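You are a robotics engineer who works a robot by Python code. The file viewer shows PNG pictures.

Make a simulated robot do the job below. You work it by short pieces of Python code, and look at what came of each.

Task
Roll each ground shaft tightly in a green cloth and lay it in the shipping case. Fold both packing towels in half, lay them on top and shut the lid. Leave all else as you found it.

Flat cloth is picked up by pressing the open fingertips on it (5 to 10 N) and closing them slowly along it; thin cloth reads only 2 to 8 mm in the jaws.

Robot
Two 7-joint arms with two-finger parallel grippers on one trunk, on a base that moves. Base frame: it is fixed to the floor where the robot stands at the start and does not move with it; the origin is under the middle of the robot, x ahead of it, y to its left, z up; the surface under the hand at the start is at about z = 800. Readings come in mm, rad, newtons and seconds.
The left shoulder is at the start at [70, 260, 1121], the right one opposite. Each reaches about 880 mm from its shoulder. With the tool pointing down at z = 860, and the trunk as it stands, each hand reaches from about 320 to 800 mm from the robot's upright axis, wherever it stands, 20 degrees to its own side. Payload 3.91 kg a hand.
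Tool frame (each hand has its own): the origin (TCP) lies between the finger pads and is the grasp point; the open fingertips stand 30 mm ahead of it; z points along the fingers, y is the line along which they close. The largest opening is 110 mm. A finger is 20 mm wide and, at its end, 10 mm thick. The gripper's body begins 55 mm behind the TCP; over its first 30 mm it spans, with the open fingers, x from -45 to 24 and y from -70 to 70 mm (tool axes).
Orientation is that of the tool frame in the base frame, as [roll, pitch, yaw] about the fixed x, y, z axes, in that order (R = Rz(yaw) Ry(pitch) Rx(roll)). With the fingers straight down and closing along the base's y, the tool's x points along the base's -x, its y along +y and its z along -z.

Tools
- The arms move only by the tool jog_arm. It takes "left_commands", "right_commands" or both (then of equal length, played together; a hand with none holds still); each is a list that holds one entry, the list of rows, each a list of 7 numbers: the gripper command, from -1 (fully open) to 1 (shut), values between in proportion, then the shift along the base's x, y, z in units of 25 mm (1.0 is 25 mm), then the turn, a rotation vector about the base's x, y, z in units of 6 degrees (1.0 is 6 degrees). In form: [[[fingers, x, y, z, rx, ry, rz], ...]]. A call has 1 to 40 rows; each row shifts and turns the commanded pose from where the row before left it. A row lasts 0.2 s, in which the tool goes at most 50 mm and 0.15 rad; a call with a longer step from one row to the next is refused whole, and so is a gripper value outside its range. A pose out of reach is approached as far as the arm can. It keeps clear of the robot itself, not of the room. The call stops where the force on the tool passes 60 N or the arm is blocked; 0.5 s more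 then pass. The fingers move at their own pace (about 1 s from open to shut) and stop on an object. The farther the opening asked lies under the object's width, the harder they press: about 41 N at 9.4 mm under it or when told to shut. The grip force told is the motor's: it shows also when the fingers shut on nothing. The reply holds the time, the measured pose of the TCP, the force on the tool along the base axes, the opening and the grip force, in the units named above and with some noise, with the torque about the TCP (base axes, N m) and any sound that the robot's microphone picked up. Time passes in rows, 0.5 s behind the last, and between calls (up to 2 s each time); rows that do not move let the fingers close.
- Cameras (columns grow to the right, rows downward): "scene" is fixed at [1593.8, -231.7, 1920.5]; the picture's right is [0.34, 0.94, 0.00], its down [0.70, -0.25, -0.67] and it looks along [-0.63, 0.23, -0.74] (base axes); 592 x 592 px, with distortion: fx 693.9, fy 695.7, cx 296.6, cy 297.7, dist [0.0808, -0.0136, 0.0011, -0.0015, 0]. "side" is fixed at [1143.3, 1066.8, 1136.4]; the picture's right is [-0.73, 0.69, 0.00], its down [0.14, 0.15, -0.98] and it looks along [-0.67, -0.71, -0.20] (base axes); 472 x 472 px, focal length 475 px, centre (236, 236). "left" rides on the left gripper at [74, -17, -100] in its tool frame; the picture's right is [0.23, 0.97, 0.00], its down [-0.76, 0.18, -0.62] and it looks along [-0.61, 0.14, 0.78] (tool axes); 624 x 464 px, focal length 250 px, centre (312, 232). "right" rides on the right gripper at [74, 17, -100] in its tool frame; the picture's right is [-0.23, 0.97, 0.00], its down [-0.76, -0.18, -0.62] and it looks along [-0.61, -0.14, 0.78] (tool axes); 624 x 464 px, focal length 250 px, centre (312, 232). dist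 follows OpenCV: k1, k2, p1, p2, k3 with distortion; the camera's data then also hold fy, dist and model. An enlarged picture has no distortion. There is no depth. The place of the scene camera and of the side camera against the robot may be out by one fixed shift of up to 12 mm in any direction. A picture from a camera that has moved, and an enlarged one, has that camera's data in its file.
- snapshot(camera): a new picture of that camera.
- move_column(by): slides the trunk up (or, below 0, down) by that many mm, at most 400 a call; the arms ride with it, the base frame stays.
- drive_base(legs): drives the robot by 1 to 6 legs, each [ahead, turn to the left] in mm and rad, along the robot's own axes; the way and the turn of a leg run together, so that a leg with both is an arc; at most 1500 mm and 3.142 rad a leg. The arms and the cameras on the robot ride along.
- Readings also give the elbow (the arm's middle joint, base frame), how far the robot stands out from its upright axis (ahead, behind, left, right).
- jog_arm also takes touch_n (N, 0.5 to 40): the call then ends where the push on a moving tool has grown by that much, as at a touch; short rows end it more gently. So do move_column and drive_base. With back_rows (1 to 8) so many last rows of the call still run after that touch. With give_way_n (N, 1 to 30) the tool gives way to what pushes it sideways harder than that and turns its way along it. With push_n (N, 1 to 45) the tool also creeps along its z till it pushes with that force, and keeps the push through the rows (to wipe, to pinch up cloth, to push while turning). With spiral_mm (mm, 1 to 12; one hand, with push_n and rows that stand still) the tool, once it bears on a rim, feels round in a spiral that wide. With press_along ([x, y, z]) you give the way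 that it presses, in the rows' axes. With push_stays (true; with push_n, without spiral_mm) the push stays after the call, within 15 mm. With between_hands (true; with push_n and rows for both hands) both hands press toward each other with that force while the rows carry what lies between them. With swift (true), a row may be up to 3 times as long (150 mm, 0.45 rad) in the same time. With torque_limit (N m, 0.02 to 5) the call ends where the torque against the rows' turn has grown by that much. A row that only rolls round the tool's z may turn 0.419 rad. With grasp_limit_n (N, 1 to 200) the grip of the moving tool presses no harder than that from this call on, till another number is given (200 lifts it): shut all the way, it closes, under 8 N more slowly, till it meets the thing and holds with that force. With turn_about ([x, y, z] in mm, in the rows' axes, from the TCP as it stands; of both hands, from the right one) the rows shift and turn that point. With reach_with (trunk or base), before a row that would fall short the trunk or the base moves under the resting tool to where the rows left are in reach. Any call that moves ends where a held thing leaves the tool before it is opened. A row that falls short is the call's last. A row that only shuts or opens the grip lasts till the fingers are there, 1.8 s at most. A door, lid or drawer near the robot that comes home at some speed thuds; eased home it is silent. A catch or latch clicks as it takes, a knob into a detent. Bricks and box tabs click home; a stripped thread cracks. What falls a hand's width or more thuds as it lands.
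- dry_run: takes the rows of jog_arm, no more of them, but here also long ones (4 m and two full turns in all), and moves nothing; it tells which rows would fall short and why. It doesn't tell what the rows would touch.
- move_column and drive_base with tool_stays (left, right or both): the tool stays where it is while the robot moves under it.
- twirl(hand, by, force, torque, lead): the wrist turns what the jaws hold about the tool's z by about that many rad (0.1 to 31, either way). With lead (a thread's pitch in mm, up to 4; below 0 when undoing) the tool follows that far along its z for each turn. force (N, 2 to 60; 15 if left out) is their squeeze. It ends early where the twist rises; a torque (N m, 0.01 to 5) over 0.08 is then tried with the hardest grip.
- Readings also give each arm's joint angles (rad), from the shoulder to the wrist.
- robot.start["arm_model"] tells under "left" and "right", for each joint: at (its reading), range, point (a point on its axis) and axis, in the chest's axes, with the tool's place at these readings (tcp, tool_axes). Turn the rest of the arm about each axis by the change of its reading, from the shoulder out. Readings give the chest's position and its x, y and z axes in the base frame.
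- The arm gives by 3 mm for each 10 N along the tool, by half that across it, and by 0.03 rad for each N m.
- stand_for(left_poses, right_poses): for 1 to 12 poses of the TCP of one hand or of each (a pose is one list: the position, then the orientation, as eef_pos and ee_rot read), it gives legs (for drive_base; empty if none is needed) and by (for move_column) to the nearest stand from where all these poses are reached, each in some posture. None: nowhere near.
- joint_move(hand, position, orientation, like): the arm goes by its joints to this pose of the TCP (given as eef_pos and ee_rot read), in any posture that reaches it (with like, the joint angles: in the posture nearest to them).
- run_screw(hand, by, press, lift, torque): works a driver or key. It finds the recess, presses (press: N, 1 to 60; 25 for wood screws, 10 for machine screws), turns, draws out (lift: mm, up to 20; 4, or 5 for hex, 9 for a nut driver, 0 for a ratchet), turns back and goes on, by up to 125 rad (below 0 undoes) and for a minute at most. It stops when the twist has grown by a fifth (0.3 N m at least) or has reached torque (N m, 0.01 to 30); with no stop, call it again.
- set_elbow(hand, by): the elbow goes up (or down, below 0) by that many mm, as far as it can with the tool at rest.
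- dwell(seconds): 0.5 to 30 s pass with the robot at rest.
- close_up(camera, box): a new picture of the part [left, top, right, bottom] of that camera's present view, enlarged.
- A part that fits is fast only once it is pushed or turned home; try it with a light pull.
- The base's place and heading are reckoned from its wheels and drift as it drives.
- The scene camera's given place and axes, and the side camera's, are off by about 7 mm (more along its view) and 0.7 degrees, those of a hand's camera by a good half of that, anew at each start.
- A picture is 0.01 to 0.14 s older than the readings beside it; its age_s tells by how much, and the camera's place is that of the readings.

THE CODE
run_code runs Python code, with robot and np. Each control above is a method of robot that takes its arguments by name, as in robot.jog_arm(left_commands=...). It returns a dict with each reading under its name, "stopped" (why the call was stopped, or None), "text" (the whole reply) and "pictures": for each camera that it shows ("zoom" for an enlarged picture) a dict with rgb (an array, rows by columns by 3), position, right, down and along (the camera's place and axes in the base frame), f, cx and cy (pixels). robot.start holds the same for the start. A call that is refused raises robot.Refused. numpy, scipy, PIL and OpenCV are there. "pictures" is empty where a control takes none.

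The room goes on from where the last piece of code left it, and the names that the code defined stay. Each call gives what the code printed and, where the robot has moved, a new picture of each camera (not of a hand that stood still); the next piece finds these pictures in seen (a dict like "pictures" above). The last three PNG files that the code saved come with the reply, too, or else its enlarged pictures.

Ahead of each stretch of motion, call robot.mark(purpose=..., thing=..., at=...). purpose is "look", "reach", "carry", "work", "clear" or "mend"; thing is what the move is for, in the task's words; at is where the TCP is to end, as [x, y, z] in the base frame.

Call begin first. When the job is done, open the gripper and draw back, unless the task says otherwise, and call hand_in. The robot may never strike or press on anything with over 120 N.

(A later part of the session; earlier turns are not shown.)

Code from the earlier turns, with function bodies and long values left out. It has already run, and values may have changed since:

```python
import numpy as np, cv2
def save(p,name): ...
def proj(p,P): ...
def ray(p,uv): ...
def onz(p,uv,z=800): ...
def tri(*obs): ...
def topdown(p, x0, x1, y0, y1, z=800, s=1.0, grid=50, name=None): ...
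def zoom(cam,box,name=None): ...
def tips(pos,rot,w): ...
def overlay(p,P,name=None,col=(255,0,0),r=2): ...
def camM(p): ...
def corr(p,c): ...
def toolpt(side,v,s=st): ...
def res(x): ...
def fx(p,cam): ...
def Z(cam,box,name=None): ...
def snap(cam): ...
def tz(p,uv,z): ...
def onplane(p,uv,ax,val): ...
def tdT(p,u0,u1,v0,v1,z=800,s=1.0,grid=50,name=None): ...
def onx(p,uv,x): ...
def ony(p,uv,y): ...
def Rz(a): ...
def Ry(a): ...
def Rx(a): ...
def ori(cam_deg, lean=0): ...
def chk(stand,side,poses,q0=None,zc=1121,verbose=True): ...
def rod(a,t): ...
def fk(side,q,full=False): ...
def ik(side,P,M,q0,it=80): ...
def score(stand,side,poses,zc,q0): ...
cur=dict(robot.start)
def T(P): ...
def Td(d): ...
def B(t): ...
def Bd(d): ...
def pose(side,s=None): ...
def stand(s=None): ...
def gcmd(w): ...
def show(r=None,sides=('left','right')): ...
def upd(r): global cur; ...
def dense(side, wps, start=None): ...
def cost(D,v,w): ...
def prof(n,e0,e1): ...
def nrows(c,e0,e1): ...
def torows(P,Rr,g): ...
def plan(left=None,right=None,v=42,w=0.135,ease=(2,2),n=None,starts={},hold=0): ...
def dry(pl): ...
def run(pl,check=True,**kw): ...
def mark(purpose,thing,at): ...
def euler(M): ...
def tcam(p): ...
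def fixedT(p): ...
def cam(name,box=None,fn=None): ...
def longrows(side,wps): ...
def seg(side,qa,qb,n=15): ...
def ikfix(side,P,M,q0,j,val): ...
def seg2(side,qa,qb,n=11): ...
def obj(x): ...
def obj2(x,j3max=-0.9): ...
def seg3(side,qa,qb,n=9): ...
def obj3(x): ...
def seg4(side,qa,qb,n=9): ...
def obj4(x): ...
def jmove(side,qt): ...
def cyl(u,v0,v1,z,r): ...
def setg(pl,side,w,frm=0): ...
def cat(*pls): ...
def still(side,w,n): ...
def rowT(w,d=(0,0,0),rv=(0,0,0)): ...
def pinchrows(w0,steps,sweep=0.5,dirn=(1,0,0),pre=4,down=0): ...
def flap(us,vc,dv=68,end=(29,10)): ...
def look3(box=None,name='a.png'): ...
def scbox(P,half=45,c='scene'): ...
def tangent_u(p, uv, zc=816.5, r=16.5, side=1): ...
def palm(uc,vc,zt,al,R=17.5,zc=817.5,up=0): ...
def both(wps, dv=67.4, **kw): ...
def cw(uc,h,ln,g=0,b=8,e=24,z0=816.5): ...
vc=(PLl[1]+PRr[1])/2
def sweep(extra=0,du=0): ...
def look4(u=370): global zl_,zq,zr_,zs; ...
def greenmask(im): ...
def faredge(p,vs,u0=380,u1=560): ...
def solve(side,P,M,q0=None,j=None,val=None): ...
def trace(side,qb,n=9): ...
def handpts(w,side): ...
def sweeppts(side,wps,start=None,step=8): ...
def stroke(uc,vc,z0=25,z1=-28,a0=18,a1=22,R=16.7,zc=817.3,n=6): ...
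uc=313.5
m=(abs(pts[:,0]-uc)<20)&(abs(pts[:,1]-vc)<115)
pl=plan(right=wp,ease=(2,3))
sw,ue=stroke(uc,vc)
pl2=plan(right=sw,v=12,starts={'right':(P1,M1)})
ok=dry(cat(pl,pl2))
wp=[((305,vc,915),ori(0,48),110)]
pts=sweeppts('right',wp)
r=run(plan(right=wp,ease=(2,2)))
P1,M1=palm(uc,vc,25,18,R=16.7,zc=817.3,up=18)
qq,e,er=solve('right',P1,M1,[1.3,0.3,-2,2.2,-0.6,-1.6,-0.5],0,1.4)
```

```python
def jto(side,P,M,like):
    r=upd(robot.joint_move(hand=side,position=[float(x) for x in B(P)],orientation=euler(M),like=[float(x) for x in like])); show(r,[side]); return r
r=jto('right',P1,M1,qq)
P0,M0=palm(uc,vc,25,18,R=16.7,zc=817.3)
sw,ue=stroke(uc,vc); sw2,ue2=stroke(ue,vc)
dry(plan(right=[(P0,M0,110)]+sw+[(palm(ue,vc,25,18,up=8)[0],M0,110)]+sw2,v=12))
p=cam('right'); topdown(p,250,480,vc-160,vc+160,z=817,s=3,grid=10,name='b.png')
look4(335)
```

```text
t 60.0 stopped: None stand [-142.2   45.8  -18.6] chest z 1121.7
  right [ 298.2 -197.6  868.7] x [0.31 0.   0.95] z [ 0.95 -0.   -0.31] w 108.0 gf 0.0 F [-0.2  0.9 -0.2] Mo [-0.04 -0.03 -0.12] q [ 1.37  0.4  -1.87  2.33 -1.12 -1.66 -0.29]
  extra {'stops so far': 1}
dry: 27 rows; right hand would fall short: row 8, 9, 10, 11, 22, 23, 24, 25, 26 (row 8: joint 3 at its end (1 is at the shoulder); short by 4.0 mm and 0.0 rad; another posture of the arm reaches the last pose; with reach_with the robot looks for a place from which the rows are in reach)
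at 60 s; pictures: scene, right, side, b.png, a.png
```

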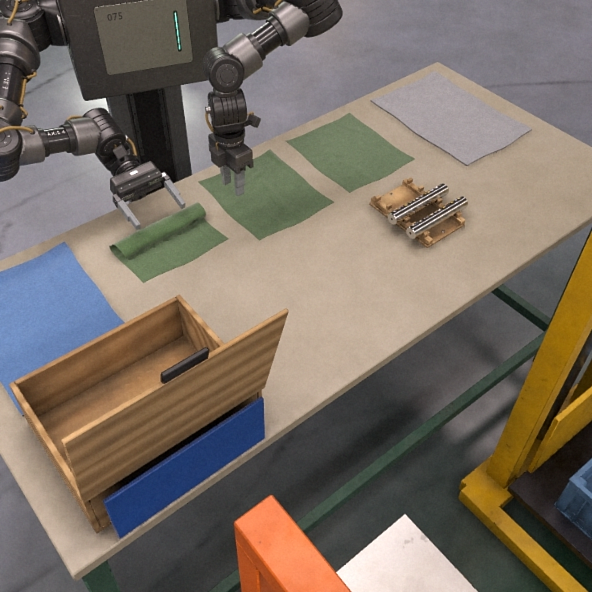

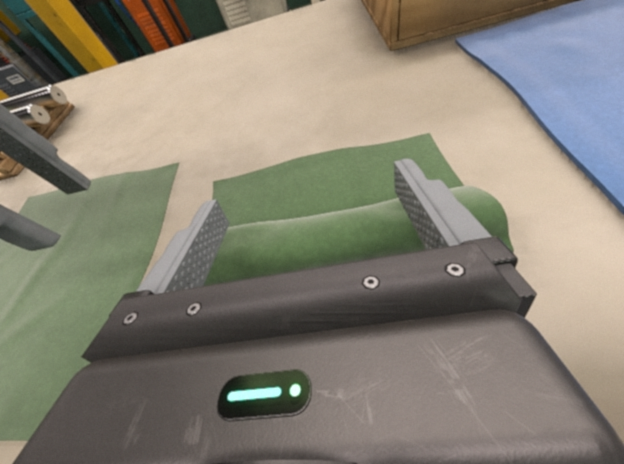

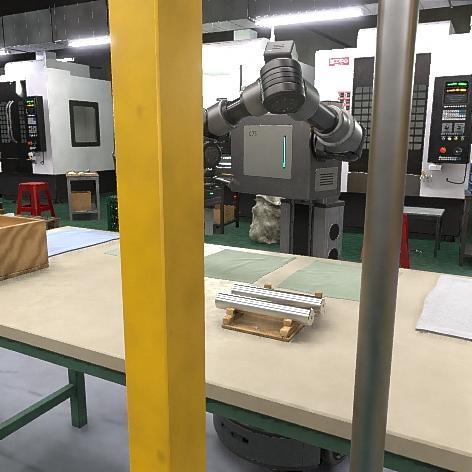

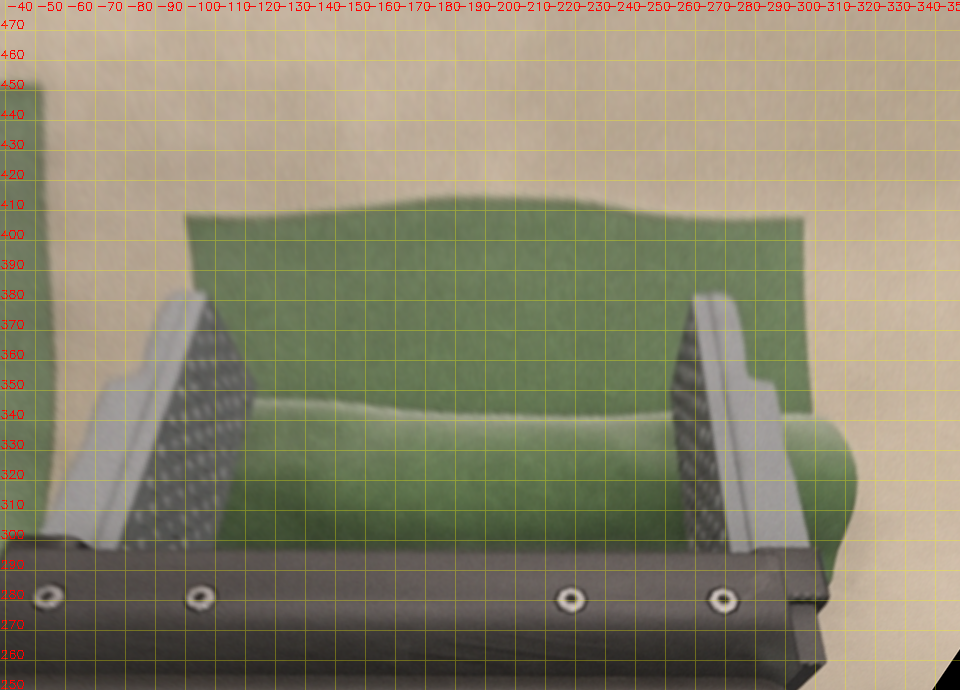

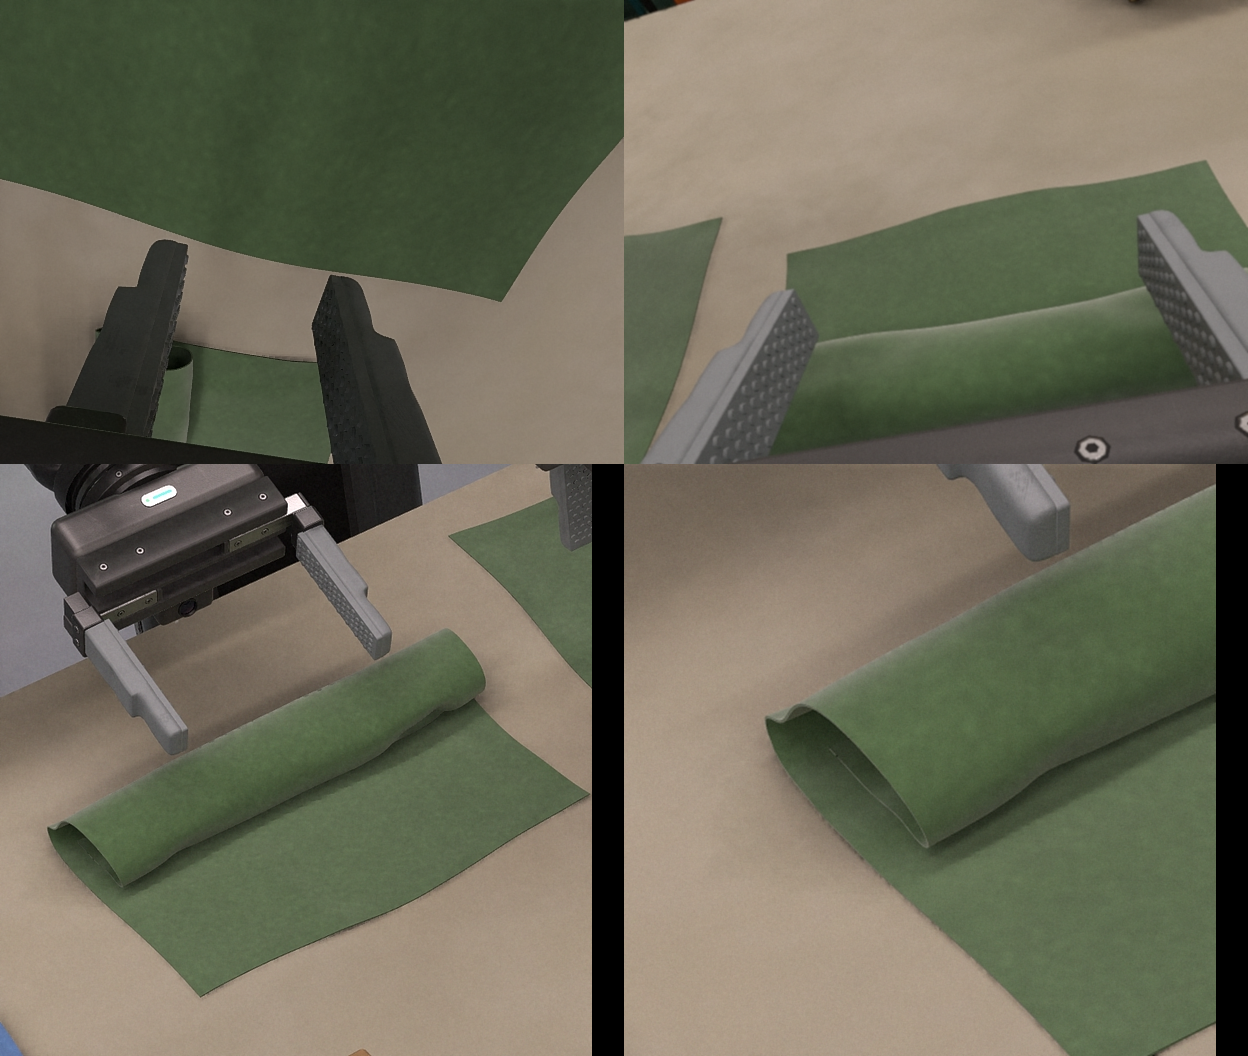

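```python
for ucx,zt,al in [(313,25,18),(340,0,20),(368,-28,22),(440,-28,22)]:
    P,M=palm(ucx,vc,zt,al,R=16.7,zc=817.3);print(P.round())
    qq=np.array(cur['right_joint angles'])
    for j5 in (-1.4,-1.0,-0.6,-0.2,0.2,0.6,1.0):
        qq,e,er=solve('right',P,M,qq,4,j5)
        u,v,ps=stand();print('   ',qq.round(2),round(e,1),round(er,2),(Rz(ps)@fk('right',qq,True)[3][3]+[u,v,1121]).round())
```

```text
[ 297. -198.  850.]
    [ 1.25  0.38 -1.77  2.27 -1.4  -1.69 -0.12] 0.0 0.0 [ 129. -439. 1001.]
    [ 1.5   0.29 -2.14  2.28 -1.   -1.68 -0.14] 0.0 0.0 [ 163. -420. 1078.]
    [ 1.69  0.13 -2.46  2.28 -0.6  -1.67 -0.17] 0.0 0.0 [ 189. -373. 1143.]
    [ 1.74  0.09 -2.55  2.29 -0.23 -1.66 -0.43] 7.8 0.04 [ 193. -361. 1159.]
    [ 1.74  0.13 -2.55  2.28  0.13 -1.62 -0.81] 18.3 0.09 [ 187. -374. 1158.]
    [ 1.7   0.22 -2.55  2.25  0.54 -1.5  -1.28] 27.8 0.14 [ 174. -403. 1145.]
    [ 0.55  0.52 -1.38  2.25  1.   -0.99 -2.98] 9.7 0.04 [ -36. -434.  830.]
[ 349. -198.  842.]
    [ 1.67 -0.03 -2.4   2.08 -1.4  -1.48  0.65] 0.0 0.0 [ 210. -312. 1136.]
    [ 1.76 -0.06 -2.51  2.1  -1.   -1.46  0.38] 0.0 0.0 [ 209. -305. 1166.]
    [ 1.79 -0.01 -2.55  2.12 -0.6  -1.46  0.  ] 2.6 0.01 [ 203. -325. 1177.]
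    [ 1.77  0.08 -2.55  2.13 -0.21 -1.45 -0.44] 6.5 0.04 [ 193. -355. 1172.]
    [ 1.73  0.16 -2.55  2.12  0.19 -1.41 -0.89] 9.7 0.06 [ 183. -385. 1156.]
    [ 1.66  0.24 -2.55  2.1   0.6  -1.35 -1.36] 11.4 0.06 [ 170. -412. 1127.]
    [ 1.55  0.28 -2.55  2.08  1.01 -1.28 -1.8 ] 9.5 0.04 [ 161. -424. 1087.]
[ 404. -198.  832.]
    [ 1.71 -0.22 -2.55  1.94 -1.37 -1.36  0.81] 26.2 0.09 [ 219. -246. 1145.]
    [ 1.77 -0.17 -2.55  1.94 -0.97 -1.3   0.42] 17.9 0.08 [ 215. -265. 1171.]
    [ 1.8  -0.07 -2.55  1.94 -0.58 -1.27 -0.01] 10.6 0.06 [ 207. -302. 1181.]
    [ 1.77  0.05 -2.55  1.94 -0.19 -1.24 -0.45] 5.3 0.03 [ 197. -346. 1172.]
    [ 1.71  0.16 -2.55  1.93  0.2  -1.22 -0.9 ] 0.8 0.01 [ 184. -384. 1147.]
    [ 1.18  0.46 -1.92  1.92  0.59 -1.13 -1.98] 2.2 0.01 [ 100. -460.  976.]
    [ 1.35  0.34 -2.29  1.93  0.96 -1.2  -1.98] 13.1 0.06 [ 140. -435. 1021.]
[ 476. -198.  832.]
    [ 1.71 -0.27 -2.55  1.75 -1.23 -1.25  0.66] 55.8 0.19 [ 220. -225. 1147.]
    [ 1.78 -0.22 -2.55  1.71 -0.83 -1.12  0.26] 33.5 0.16 [ 216. -245. 1172.]
    [ 1.79 -0.12 -2.55  1.69 -0.49 -1.05 -0.11] 16.5 0.1 [ 211. -284. 1178.]
    [ 1.76  0.   -2.55  1.68 -0.16 -1.02 -0.47] 4.7 0.03 [ 203. -328. 1166.]
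    [ 0.81  0.34 -1.21  1.67  0.19 -0.94 -2.25] 0.5 0.0 [  69. -403.  877.]
    [ 0.91  0.35 -1.49  1.68  0.5  -0.98 -2.25] 12.8 0.08 [  85. -411.  899.]
    [ 1.05  0.32 -1.81  1.7   0.82 -1.07 -2.25] 30.5 0.15 [ 111. -412.  932.]
at 60 s; pictures: none, as the robot has not moved
```

```python
u0,v0,ps0=stand()
for back in (70,100,130):
    sb=np.array([u0-back*np.cos(np.radians(ps0)),v0-back*np.sin(np.radians(ps0)),1121.]);print('back',back)
    for j3 in (-2.1,-1.7):
      qq=np.array([1.2,0.4,j3,1.9,0.5,-1.15,-1.9])
      for ucx,zt,al in [(313,25,18),(368,-28,22),(440,-28,22)]:
        P,M=palm(ucx,vc,zt,al,R=16.7,zc=817.3)
        qq,e,er=ikfix('right',Rz(ps0).T@(P-sb),Rz(ps0).T@M,qq,2,j3)
        print('   ',P.round(),qq.round(2),round(e,1),round(er,2),(Rz(ps0)@fk('right',qq,True)[3][3]+sb).round())
```

```text
back 70
    [ 297. -198.  850.] [ 1.21  0.5  -2.1   2.06  1.09 -1.11 -2.33] 0.0 0.0 [  25. -451.  984.]
    [ 404. -198.  832.] [ 1.44  0.37 -2.1   1.7   0.14 -0.98 -1.33] 0.0 0.0 [  78. -420. 1060.]
    [ 476. -198.  832.] [ 1.47  0.23 -2.1   1.4   0.01 -0.78 -1.17] 0.0 0.0 [ 106. -378. 1067.]
    [ 297. -198.  850.] [ 0.93  0.55 -1.7   2.07  0.89 -1.06 -2.5 ] 0.0 0.0 [ -25. -450.  917.]
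    [ 404. -198.  832.] [ 1.17  0.45 -1.7   1.7   0.15 -0.95 -1.73] 0.0 0.0 [  39. -433.  978.]
    [ 476. -198.  832.] [ 1.23  0.31 -1.7   1.4   0.02 -0.78 -1.58] 0.0 0.0 [  76. -394.  995.]
back 100
    [ 297. -198.  850.] [ 1.3   0.51 -2.1   1.98  0.77 -1.09 -2.  ] 0.0 0.0 [   3. -449. 1013.]
    [ 404. -198.  832.] [ 1.46  0.34 -2.1   1.59  0.09 -0.89 -1.26] 0.0 0.0 [  57. -401. 1065.]
    [ 476. -198.  832.] [ 1.46  0.19 -2.1   1.25 -0.   -0.68 -1.15] 0.0 0.0 [  84. -354. 1064.]
    [ 297. -198.  850.] [ 1.02  0.57 -1.7   1.99  0.65 -1.03 -2.23] 0.0 0.0 [ -42. -450.  941.]
    [ 404. -198.  832.] [ 1.2   0.41 -1.7   1.59  0.08 -0.87 -1.65] 0.0 0.0 [  22. -415.  987.]
    [ 476. -198.  832.] [ 1.25  0.26 -1.7   1.25 -0.01 -0.68 -1.55] 0.0 0.0 [  59. -369. 1000.]
back 130
    [ 297. -198.  850.] [ 1.36  0.5  -2.1   1.89  0.55 -1.04 -1.76] 0.0 0.0 [ -17. -439. 1035.]
    [ 404. -198.  832.] [ 1.47  0.3  -2.1   1.46  0.05 -0.79 -1.22] 0.0 0.0 [  36. -381. 1067.]
    [ 476. -198.  832.] [ 1.45  0.14 -2.1   1.09 -0.02 -0.57 -1.13] 0.0 0.0 [  63. -326. 1059.]
    [ 297. -198.  850.] [ 1.08  0.56 -1.7   1.9   0.46 -0.99 -2.03] 0.0 0.0 [ -58. -443.  960.]
    [ 404. -198.  832.] [ 1.23  0.38 -1.7   1.46  0.04 -0.79 -1.6 ] 0.0 0.0 [   5. -395.  995.]
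    [ 476. -198.  832.] [ 1.26  0.2  -1.7   1.09 -0.03 -0.57 -1.54] 0.0 0.0 [  42. -340. 1004.]
at 60 s; pictures: none, as the robot has not moved
```

```python
def trace2(side,qa,qb,sb,ps,w=110,n=11):
    Rb=Rz(ps)
    for s in np.linspace(0,1,n):
        p,m,ax,pt=fk(side,qa+(qb-qa)*s,True);P=Rb@p+sb;M=Rb@m
        cs=handpts(w,side)@M.T+P
        print('   ',P.round(),M[:,2].round(2),M[:,1].round(2),'lowest',cs[cs[:,2].argmin()].round(),'elbow',(Rb@pt[3]+sb).round())
back=110
sb=np.array([u0-back*np.cos(np.radians(ps0)),v0-back*np.sin(np.radians(ps0)),1121.5])
for up in (18,35):
  P1,M1=palm(uc,vc,25,18,R=16.7,zc=817.3,up=up)
  qq,e,er=ikfix('right',Rz(ps0).T@(P1-sb),Rz(ps0).T@M1,np.array([1.15,0.55,-1.85,1.95,0.6,-1.05,-2.05]),2,-1.85);print(qq.round(2),e)
  trace2('right',np.array(cur['right_joint angles']),qq,sb,ps0)
```

```text
[ 1.19  0.57 -1.85  1.99  0.56 -1.08 -2.01] 1.7817270749200026e-05
    [ 191. -164.  869.] [ 0.95 -0.   -0.31] [-0. -1.  0.] lowest [ 125. -143.  843.] elbow [  30. -415. 1041.]
    [ 194. -163.  853.] [ 0.93 -0.04 -0.37] [-0.04 -1.    0.01] lowest [ 127. -140.  832.] elbow [  25. -419. 1035.]
    [ 199. -161.  841.] [ 0.9  -0.05 -0.43] [-0.05 -1.    0.01] lowest [225. -97. 818.] elbow [  20. -424. 1030.]
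    [ 205. -157.  832.] [ 0.88 -0.05 -0.47] [-0.06 -1.    0.01] lowest [231. -93. 808.] elbow [  14. -428. 1024.]
    [ 214. -154.  826.] [ 0.87 -0.04 -0.5 ] [-0.05 -1.   -0.01] lowest [ 232. -219.  802.] elbow [   9. -432. 1019.]
    [ 225. -152.  825.] [ 0.86 -0.02 -0.51] [-0.04 -1.   -0.02] lowest [ 244. -217.  799.] elbow [   3. -436. 1014.]
    [ 239. -152.  827.] [ 0.86 -0.   -0.5 ] [-0.02 -1.   -0.03] lowest [ 258. -217.  801.] elbow [  -3. -440. 1009.]
    [ 254. -156.  833.] [ 0.88  0.02 -0.48] [-0.   -1.   -0.04] lowest [ 275. -220.  807.] elbow [  -9. -444. 1004.]
    [ 269. -165.  842.] [ 0.9   0.02 -0.44] [ 0.01 -1.   -0.04] lowest [ 292. -229.  817.] elbow [ -15. -448.  999.]
    [ 284. -179.  854.] [ 0.92  0.02 -0.38] [ 0.01 -1.   -0.03] lowest [ 309. -243.  832.] elbow [ -21. -452.  995.]
    [ 298. -198.  868.] [ 0.95 -0.   -0.31] [-0. -1.  0.] lowest [ 232. -177.  843.] elbow [ -28. -456.  991.]
[ 1.25  0.58 -1.85  2.02  0.48 -1.11 -1.93] 5.7503470893306093e-05
    [ 191. -164.  869.] [ 0.95 -0.   -0.31] [-0. -1.  0.] lowest [ 125. -143.  843.] elbow [  30. -415. 1041.]
    [ 195. -164.  856.] [ 0.93 -0.04 -0.37] [-0.03 -1.    0.01] lowest [ 128. -141.  834.] elbow [  25. -420. 1037.]
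    [ 200. -163.  846.] [ 0.91 -0.05 -0.42] [-0.05 -1.    0.01] lowest [226. -99. 823.] elbow [  20. -425. 1033.]
    [ 207. -160.  839.] [ 0.89 -0.06 -0.45] [-0.06 -1.    0.01] lowest [233. -97. 816.] elbow [  15. -429. 1030.]
    [ 216. -158.  835.] [ 0.88 -0.05 -0.48] [-0.05 -1.    0.  ] lowest [241. -94. 812.] elbow [  10. -434. 1026.]
    [ 227. -157.  835.] [ 0.87 -0.03 -0.49] [-0.04 -1.   -0.01] lowest [ 245. -222.  811.] elbow [   4. -439. 1023.]
    [ 240. -158.  839.] [ 0.87 -0.01 -0.49] [-0.03 -1.   -0.02] lowest [ 259. -223.  814.] elbow [  -1. -443. 1019.]
    [ 254. -161.  846.] [ 0.88  0.   -0.47] [-0.01 -1.   -0.03] lowest [ 275. -226.  821.] elbow [  -7. -447. 1016.]
    [ 269. -169.  856.] [ 0.9   0.01 -0.43] [-0.   -1.   -0.03] lowest [ 292. -233.  832.] elbow [ -13. -452. 1013.]
    [ 284. -181.  870.] [ 0.93  0.01 -0.38] [ 0.01 -1.   -0.02] lowest [ 309. -246.  848.] elbow [ -18. -456. 1010.]
    [ 298. -198.  885.] [ 0.95 -0.   -0.31] [-0. -1.  0.] lowest [ 232. -177.  860.] elbow [ -24. -460. 1007.]
at 60 s; pictures: none, as the robot has not moved
```

```python
mark('reach','rolled shaft',P0)
r=upd(robot.drive_base(legs=[[-110,0]])); show(r,['right'])
P1,M1=palm(uc,vc,25,18,R=16.7,zc=817.3,up=60)
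qq,e,er=solve('right',P1,M1,[1.25,0.58,-1.85,2.02,0.48,-1.11,-1.93],2,-1.8);print(qq.round(2),e)
s_=stand(); trace2('right',np.array(cur['right_joint angles']),qq,np.array([s_[0],s_[1],cur['chest position'][2]]),s_[2])
```

```text
t 61.5 stopped: None stand [-245.3   85.8  -18.7] chest z 1121.8
  right [ 190.  -163.7  869.5] x [ 0.31 -0.    0.95] z [ 0.95 -0.   -0.31] w 108.0 gf 0.2 F [-0.1  1.   0. ] Mo [-0.03 -0.01 -0.12] q [ 1.38  0.4  -1.88  2.33 -1.13 -1.65 -0.27]
  extra {'stops so far': 1}
[ 1.3   0.61 -1.8   2.06  0.3  -1.13 -1.79] 7.982002462578755e-05
    [ 192. -161.  869.] [ 0.95 -0.   -0.31] [-0. -1. -0.] lowest [ 126. -182.  844.] elbow [  31. -411. 1043.]
    [ 197. -163.  861.] [ 0.93 -0.04 -0.36] [-0.04 -1.    0.01] lowest [ 130. -140.  838.] elbow [  26. -417. 1041.]
    [ 203. -164.  854.] [ 0.92 -0.06 -0.4 ] [-0.06 -1.    0.02] lowest [ 230. -100.  832.] elbow [  20. -422. 1039.]
    [ 210. -163.  850.] [ 0.9  -0.06 -0.43] [-0.06 -1.    0.01] lowest [ 237. -100.  827.] elbow [  15. -428. 1037.]
    [ 219. -163.  849.] [ 0.89 -0.06 -0.45] [-0.06 -1.    0.01] lowest [245. -99. 826.] elbow [   9. -434. 1035.]
    [ 230. -163.  851.] [ 0.88 -0.05 -0.47] [-0.05 -1.    0.  ] lowest [255. -99. 828.] elbow [   4. -439. 1034.]
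    [ 242. -164.  857.] [ 0.89 -0.03 -0.46] [-0.04 -1.   -0.01] lowest [ 261. -230.  833.] elbow [  -2. -445. 1032.]
    [ 256. -168.  866.] [ 0.9  -0.02 -0.45] [-0.03 -1.   -0.02] lowest [ 276. -233.  842.] elbow [  -8. -450. 1031.]
    [ 270. -174.  878.] [ 0.91 -0.   -0.41] [-0.01 -1.   -0.02] lowest [ 292. -239.  855.] elbow [ -14. -455. 1029.]
    [ 284. -184.  893.] [ 0.93  0.   -0.37] [-0.   -1.   -0.01] lowest [ 217. -205.  871.] elbow [ -20. -460. 1028.]
    [ 298. -198.  910.] [ 0.95 -0.   -0.31] [-0. -1.  0.] lowest [ 232. -177.  885.] elbow [ -27. -465. 1027.]
at 62 s; pictures: scene, right, left, side
```

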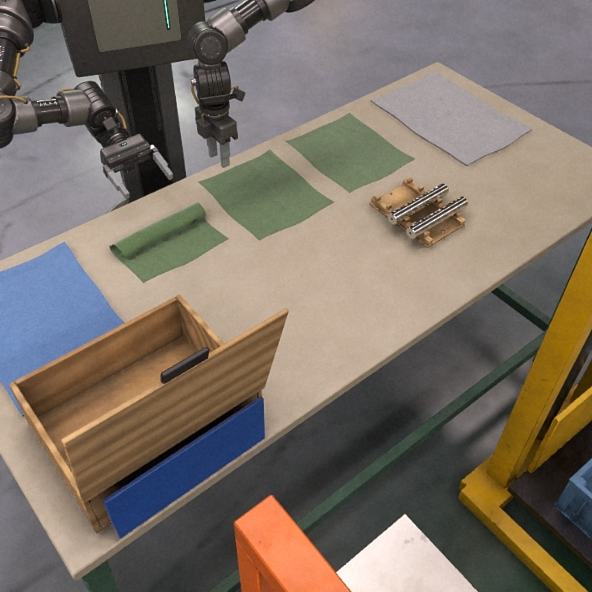

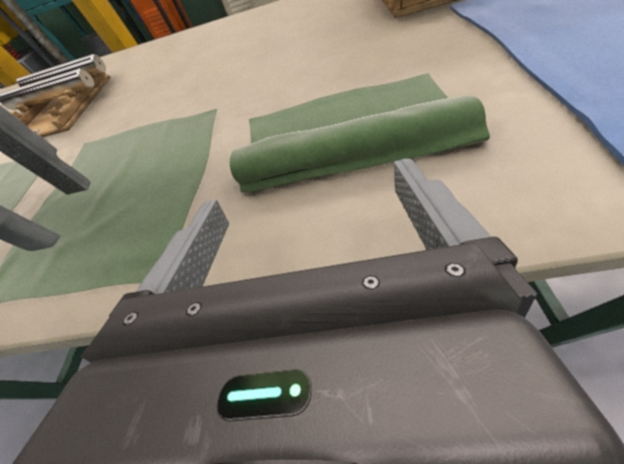

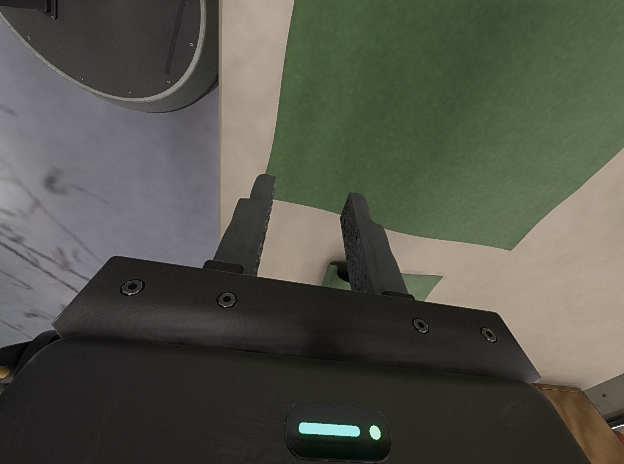

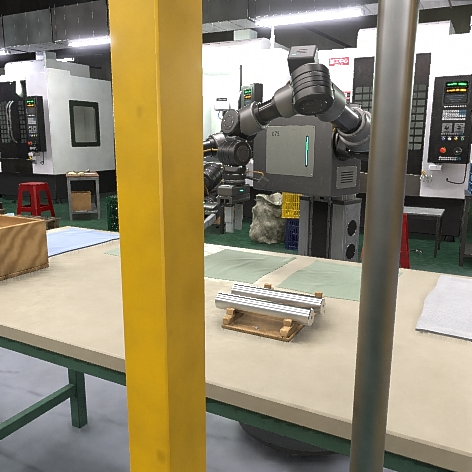

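```python
def corner(p,P,dirn,kind='green',rad=22):
    s=4;im=topdown(p,P[0]-rad,P[0]+rad,P[1]-rad,P[1]+rad,z=P[2],s=s,grid=0).astype(int)
    if kind=='green': m=(im[...,1]-im[...,0]>3)&(im[...,1]-im[...,2]>8)
    elif kind=='blue': m=(im[...,2]-im[...,0]>15)
    else: m=(im[...,2]-im[...,0]>-6)&(im.sum(2)>150)
    m=cv2.morphologyEx(m.astype(np.uint8),cv2.MORPH_OPEN,np.ones((3,3)))>0
    if m.sum()<50: return None
    i,j=np.nonzero(m);uu=P[0]+rad-(i+.5)/s;vv=P[1]+rad-(j+.5)/s;k=np.argmax(uu*dirn[0]+vv*dirn[1])
    return np.array([uu[k],vv[k]])
CN={'cMnr':((207.5,-24.8,801),(-1,-1)),'cMfr':((477,-31.5,801),(1,-1)),'cMfl':((481.8,198.6,801),(1,1)),'cMnl':((212.6,204.5,801),(-1,1)),
    'cLnr':((207.9,259.5,801),(-1,-1)),'cLfr':((477.4,252.7,801),(1,-1)),'cLfl':((480.6,482.2,801),(1,1)),'cLnl':((211.8,488.8,801),(-1,1))}
pL=tcam(fx(seen['left'],'left'));pR=tcam(fx(seen['right'],'right'))
print(corner(pL,*CN['cMfr'])-CN['cMfr'][0][:2],corner(pR,*CN['cMfr'])-CN['cMfr'][0][:2],onz(pL,(222,100),800),onz(pL,(221,200),800))
r=jto('right',P1,M1,qq)
sw,ue=stroke(uc,vc); sw2,ue2=stroke(ue,vc)
dry(plan(right=[(P0,M0,110)]+sw+[(palm(ue,vc,25,18,up=8)[0],M0,110)]+sw2,v=14))
```

```text
[-3.125 -1.625] [-5.125 -0.125] [173.02194171  44.5060752  800.        ] [172.83950869 -39.71173957 800.        ]
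t 63.9 stopped: None stand [-245.3   85.8  -18.7] chest z 1122.5
  right [ 298.2 -198.2  910.7] x [ 0.31 -0.    0.95] z [ 0.95 -0.   -0.31] w 108.0 gf 0.1 F [ 0.   1.  -0.1] Mo [-0.03 -0.01 -0.13] q [ 1.27  0.6  -1.76  2.06  0.29 -1.14 -1.81]
  extra {'stops so far': 1}
dry: 26 rows; every row is in reach
at 64 s; pictures: scene, right, side
```

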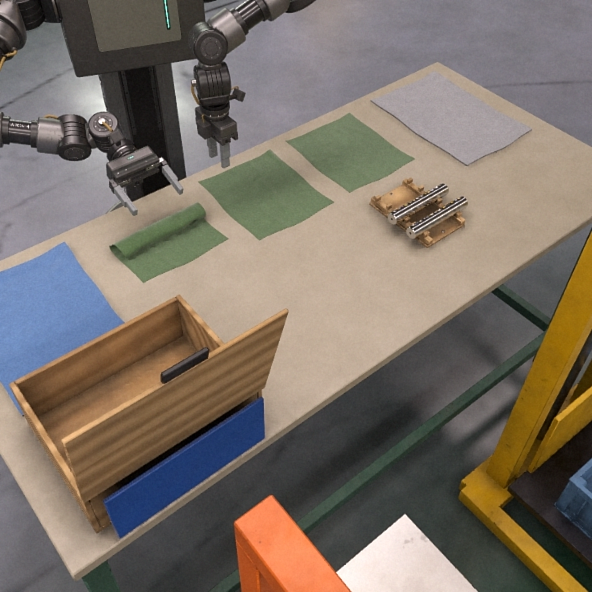

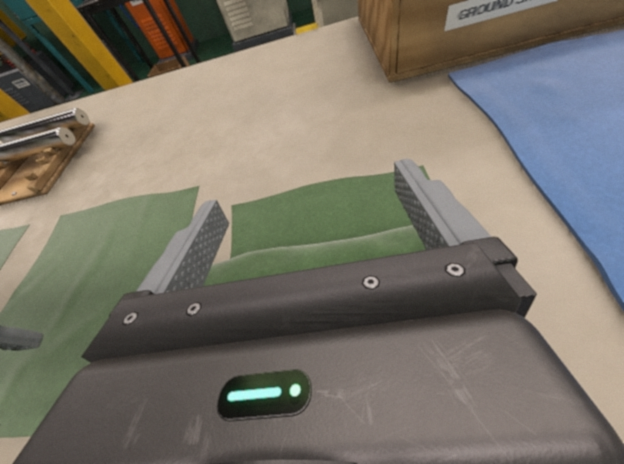

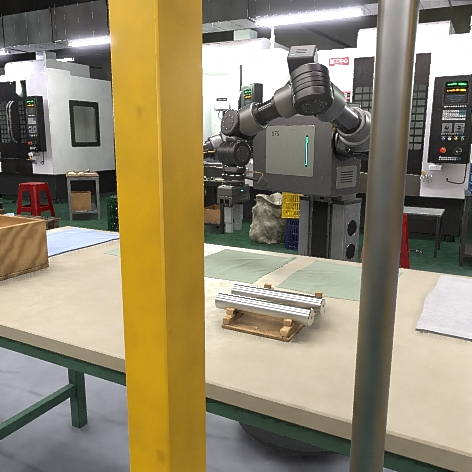

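```python
uc=312.5
P0,M0=palm(uc,vc,24,18,R=16.7,zc=817.3)
r=run(plan(right=[(P0+[0,0,5],M0,110)],v=22))
r=run(plan(right=[(P0+[0,0,-4],M0,110)],n=5,ease=(0,0)),check=False,touch_n=4)
Pc=pose('right')[0]; print('contact offset',Pc-P0)
```

```text
dry: 5 rows; every row is in reach
t 65.3 stopped: None stand [-245.3   85.8  -18.7] chest z 1122.5
  right [ 298.2 -198.3  855.5] x [0.31 0.   0.95] z [ 0.95  0.   -0.31] w 108.0 gf 0.1 F [-0.1  1.2  0.1] Mo [-0.05  0.02 -0.15] q [ 1.19  0.56 -1.89  1.96  0.61 -1.05 -2.02]
  extra {"right joints allow a turn about the tool's z of": [5.76, -1.571], 'stops so far': 1}
t 66.5 stopped: None stand [-245.3   85.8  -18.7] chest z 1122.5
  right [ 298.2 -197.7  847.6] x [0.31 0.   0.95] z [ 0.95  0.   -0.31] w 108.0 gf 0.1 F [0.  0.9 2.2] Mo [-0.16 -0.05 -0.11] q [ 1.17  0.55 -1.9   1.94  0.64 -1.03 -2.04]
  extra {"right joints allow a turn about the tool's z of": [5.934, -1.396], 'stops so far': 1}
contact offset [ 0.24282293  0.38426401 -2.50961685]
at 67 s; pictures: scene, right, side
```

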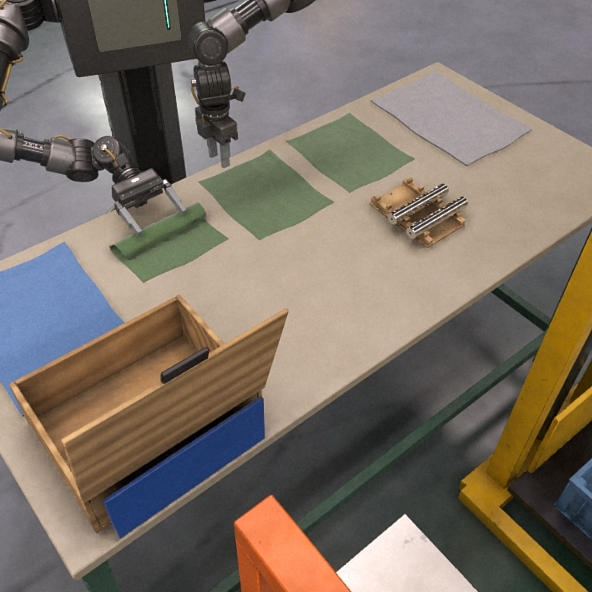

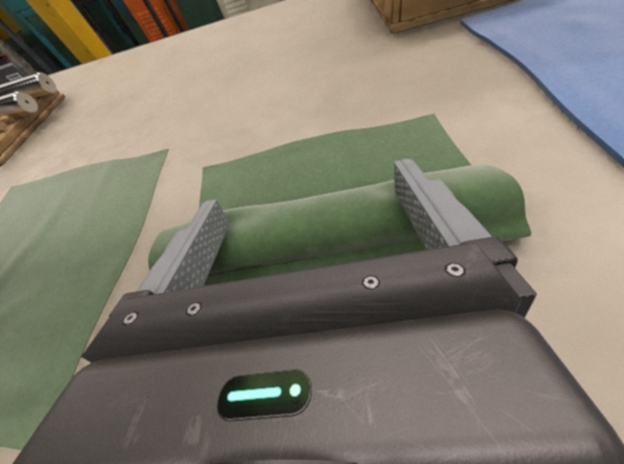

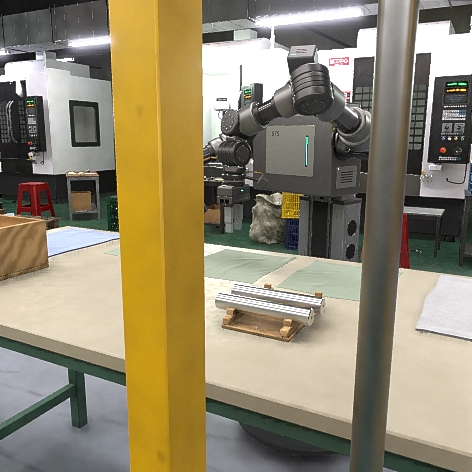

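```python
def do_stroke(side,uc,z0,z1,a0=18,a1=22,R=16.0,force=7,v=9):
    S=palm(uc,vc,z0,a0,R,816.6)
    sw,ue=stroke(uc,vc,z0,z1,a0,a1,R,816.6)
    pl=plan(**{side:sw},v=v,starts={side:S},ease=(2,3))
    k=side+'_commands'; pl[k][0]=[rowT(110)]*2+pl[k][0]+[rowT(110)]
    mark('work','green cloth',sw[-1][0])
    r=run(pl,push_n=force,press_along=[0,0,-1]); print('model end',sw[-1][0].round(1),'roll at',round(ue,1)); return ue
ue=do_stroke('right',uc,24,-27)
look4(370)
```

```text
dry: 17 rows; every row is in reach
t 70.2 stopped: None stand [-245.3   85.8  -18.7] chest z 1122.5
  right [ 399.3 -197.7  827.2] x [0.37 0.01 0.93] z [ 0.93 -0.   -0.37] w 108.0 gf 0.0 F [1.1 1.3 5.6] Mo [-0.42  0.19 -0.09] q [ 1.18  0.41 -1.68  1.55  0.09 -0.84 -1.69]
  extra {"right joints allow a turn about the tool's z of": [3.665, -2.269], 'stops so far': 1}
model end [ 399.4 -198.1  830.6] roll at 364.6
at 70 s; pictures: scene, right, side, a.png
```

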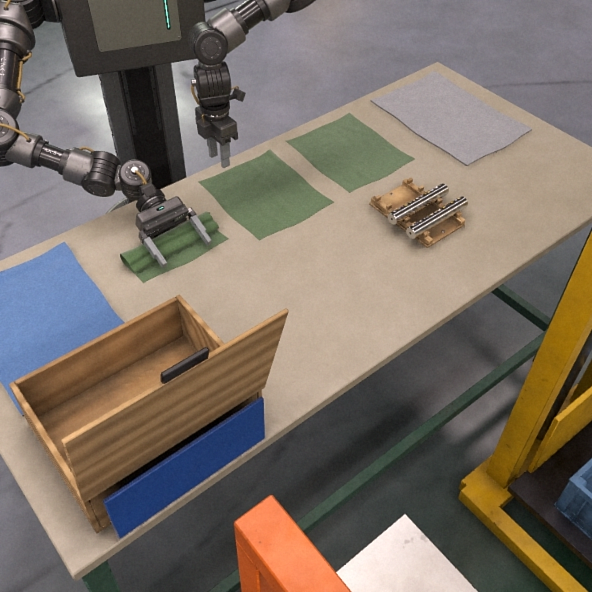

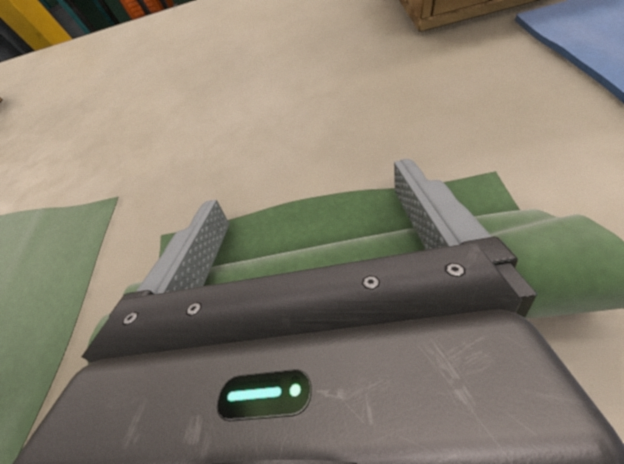

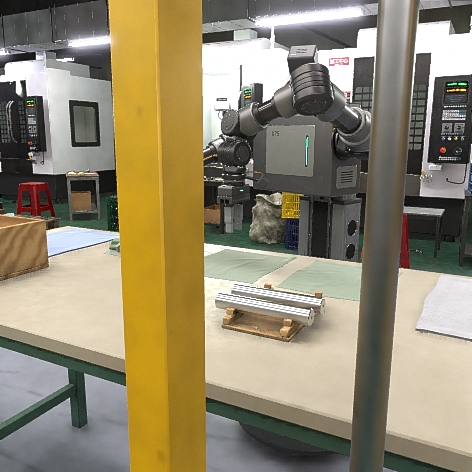

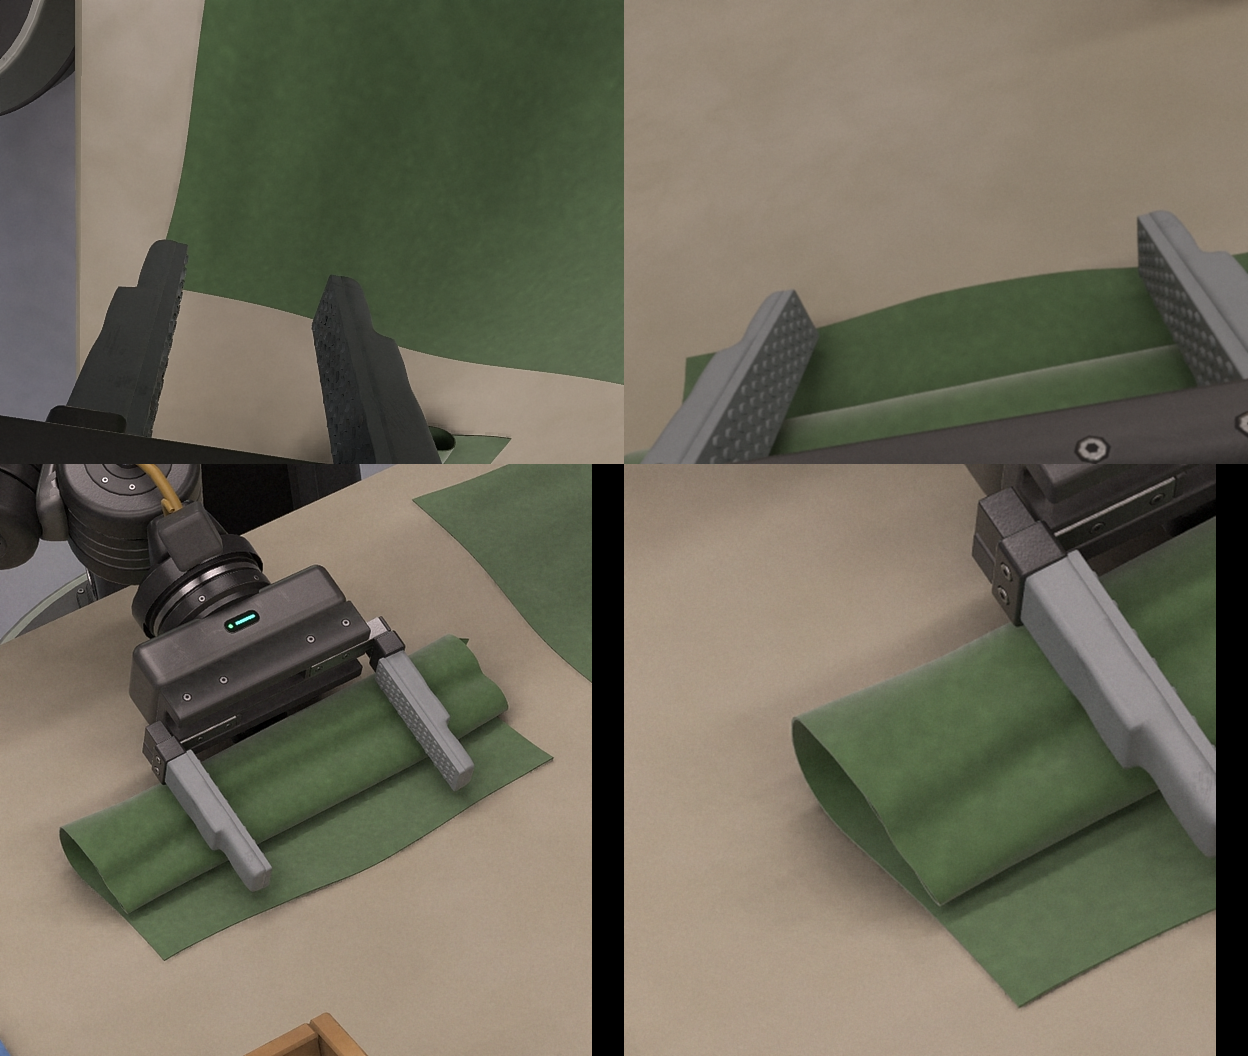

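```python
def roll_from_hand(side,R=16.3,hw=9.5):
    P,M=pose(side);a=np.arcsin(-M[2,2]);zc=800+R+0.2
    zt=(P[2]-zc-(R+hw)*np.cos(a))/np.sin(a); return P[0]-(R+hw)*np.sin(a)+zt*np.cos(a),zt
def reset_stroke(side,uc,z0=25,a0=18,R=16.3):
    P,M=pose(side); Ps,Ms=palm(uc,vc,z0,a0,R-0.5,800.2+R)
    mark('reach','rolled shaft',Ps)
    return run(plan(**{side:[(P+[1,0,11],M,110,8),(Ps+[2,0,11],Ms,110,8),(Ps+[0,0,1],Ms,110)]},v=18,ease=(2,2)))
uc,zt=roll_from_hand('right');print(uc,zt)
reset_stroke('right',uc)
ue=do_stroke('right',uc,25,-28)
print(roll_from_hand('right'))
look4(420)
```

```text
356.6892697309867 -35.5576804235539
dry: 7 rows; every row is in reach
t 71.9 stopped: None stand [-245.3   85.8  -18.7] chest z 1122.5
  right [ 340.5 -198.3  848.8] x [ 0.31 -0.01  0.95] z [ 0.95  0.   -0.31] w 108.0 gf 0.2 F [0.2 1.  1.8] Mo [-0.16 -0.07 -0.14] q [ 1.18  0.51 -1.79  1.81  0.39 -0.97 -1.86]
  extra {"right joints allow a turn about the tool's z of": [4.538, -1.92], 'stops so far': 1}
dry: 18 rows; every row is in reach
t 75.9 stopped: None stand [-245.3   85.8  -18.7] chest z 1122.5
  right [ 446.  -198.6  828.1] x [0.38 0.   0.92] z [ 0.92 -0.   -0.38] w 108.0 gf 0.1 F [0.1 1.6 4.4] Mo [-0.37  0.15 -0.15] q [ 1.19  0.32 -1.62  1.34 -0.   -0.73 -1.65]
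  extra {"right joints allow a turn about the tool's z of": [3.491, -2.269], 'stops so far': 1}
model end [ 446.5 -198.1  830.2] roll at 410.8
(np.float64(406.62956647396595), np.float64(-31.96471102569393))
at 76 s; pictures: scene, right, side, a.png
```

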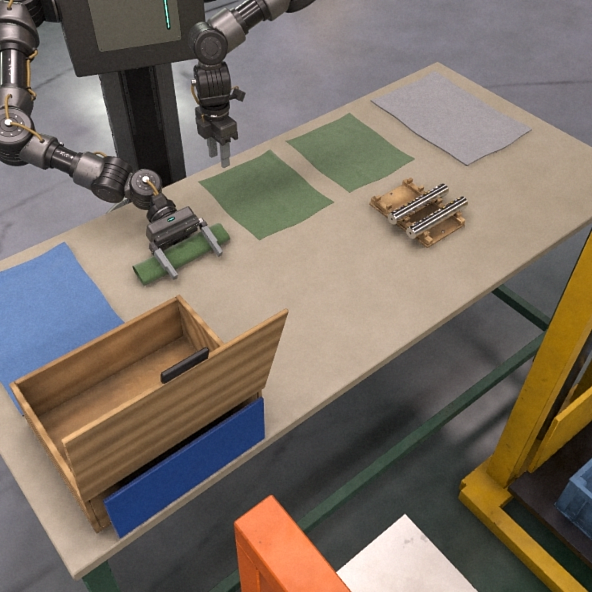

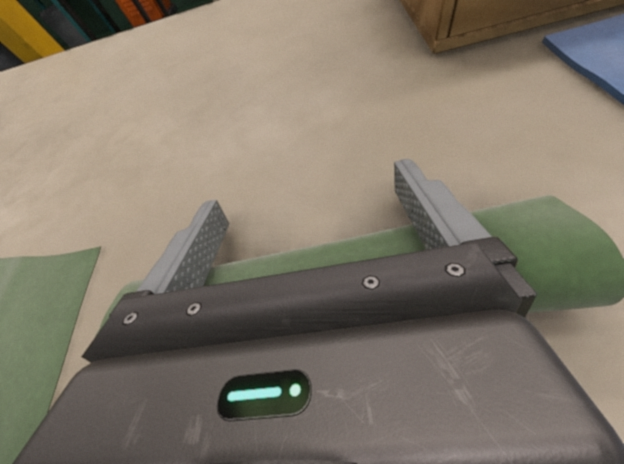

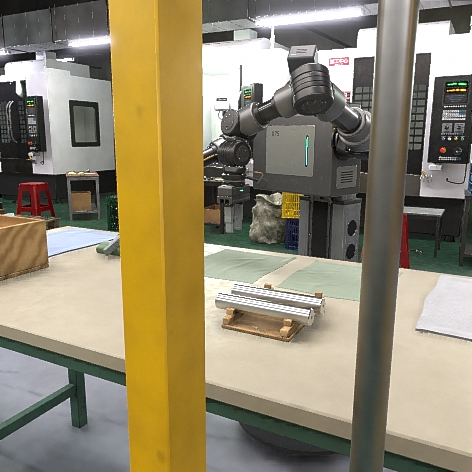

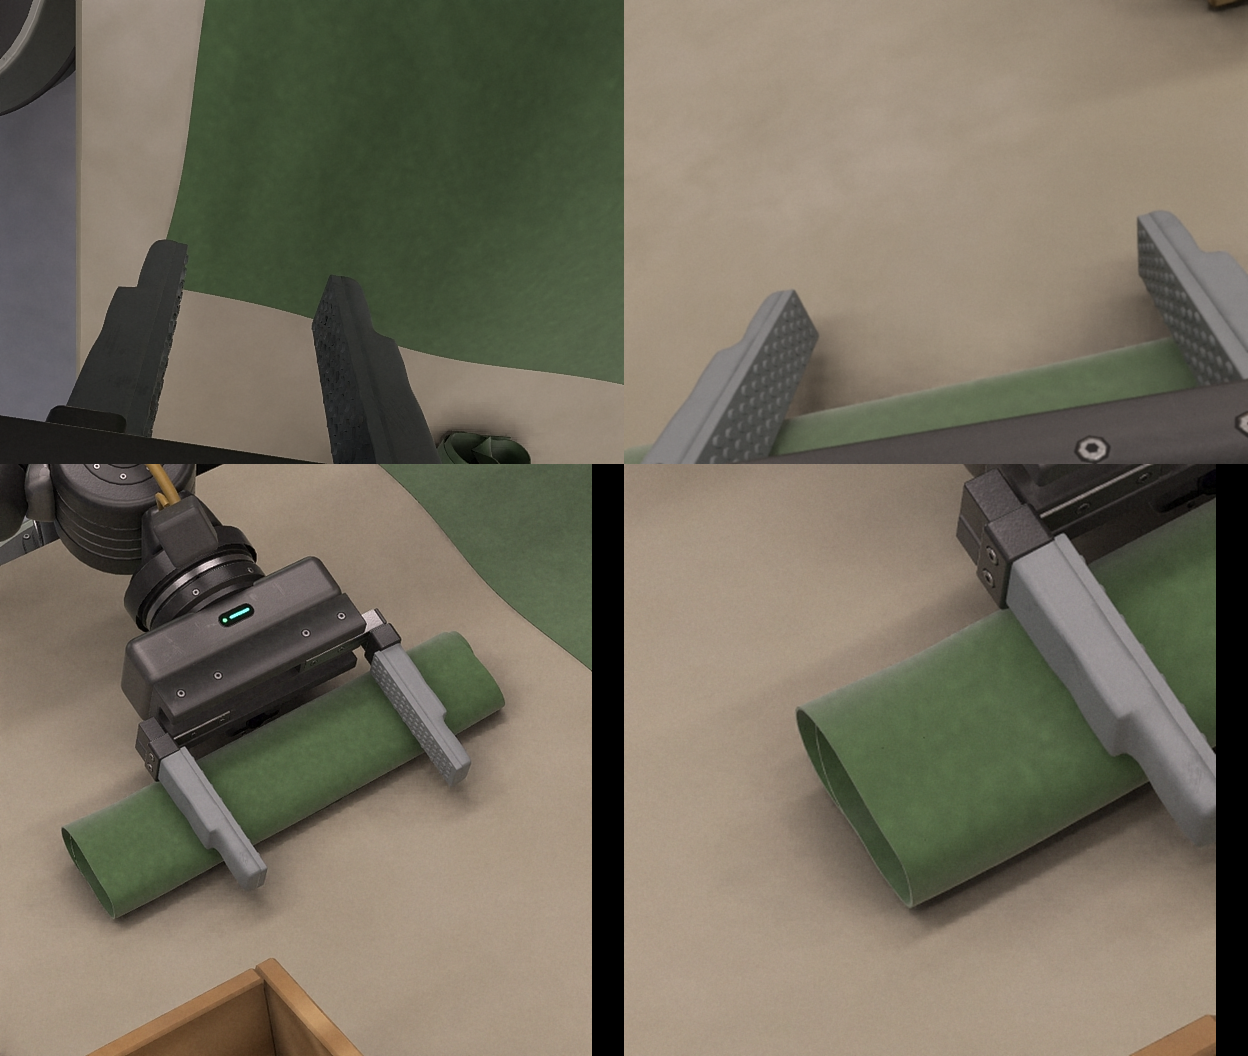

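```python
uc,zt=roll_from_hand('right',R=16.4)
reset_stroke('right',uc,R=16.6)
ue=do_stroke('right',uc,25,-28)
print(roll_from_hand('right',R=16.7))
look4(470)
```

```text
dry: 6 rows; every row is in reach
t 77.5 stopped: None stand [-245.3   85.8  -18.7] chest z 1122.5
  right [ 390.2 -198.5  848.7] x [ 0.31 -0.01  0.95] z [ 0.95  0.   -0.31] w 108.0 gf 0.1 F [ 0.   1.  -0.2] Mo [-0.04 -0.03 -0.13] q [ 1.18  0.44 -1.71  1.62  0.23 -0.87 -1.76]
  extra {"right joints allow a turn about the tool's z of": [3.84, -2.094], 'stops so far': 1}
dry: 18 rows; every row is in reach
t 81.5 stopped: None stand [-245.3   85.8  -18.7] chest z 1122.5
  right [ 496.2 -198.7  826.8] x [ 0.37 -0.    0.93] z [ 0.93 -0.   -0.37] w 108.0 gf 0.0 F [1.  1.5 4.7] Mo [-0.37  0.16 -0.1 ] q [ 1.2   0.19 -1.6   1.06 -0.03 -0.57 -1.65]
  extra {"right joints allow a turn about the tool's z of": [3.316, -2.269], 'stops so far': 1}
model end [ 495.9 -198.1  830.2] roll at 460.2
(np.float64(450.73430420366395), np.float64(-38.44092414343105))
at 81 s; pictures: scene, right, side, a.png
```

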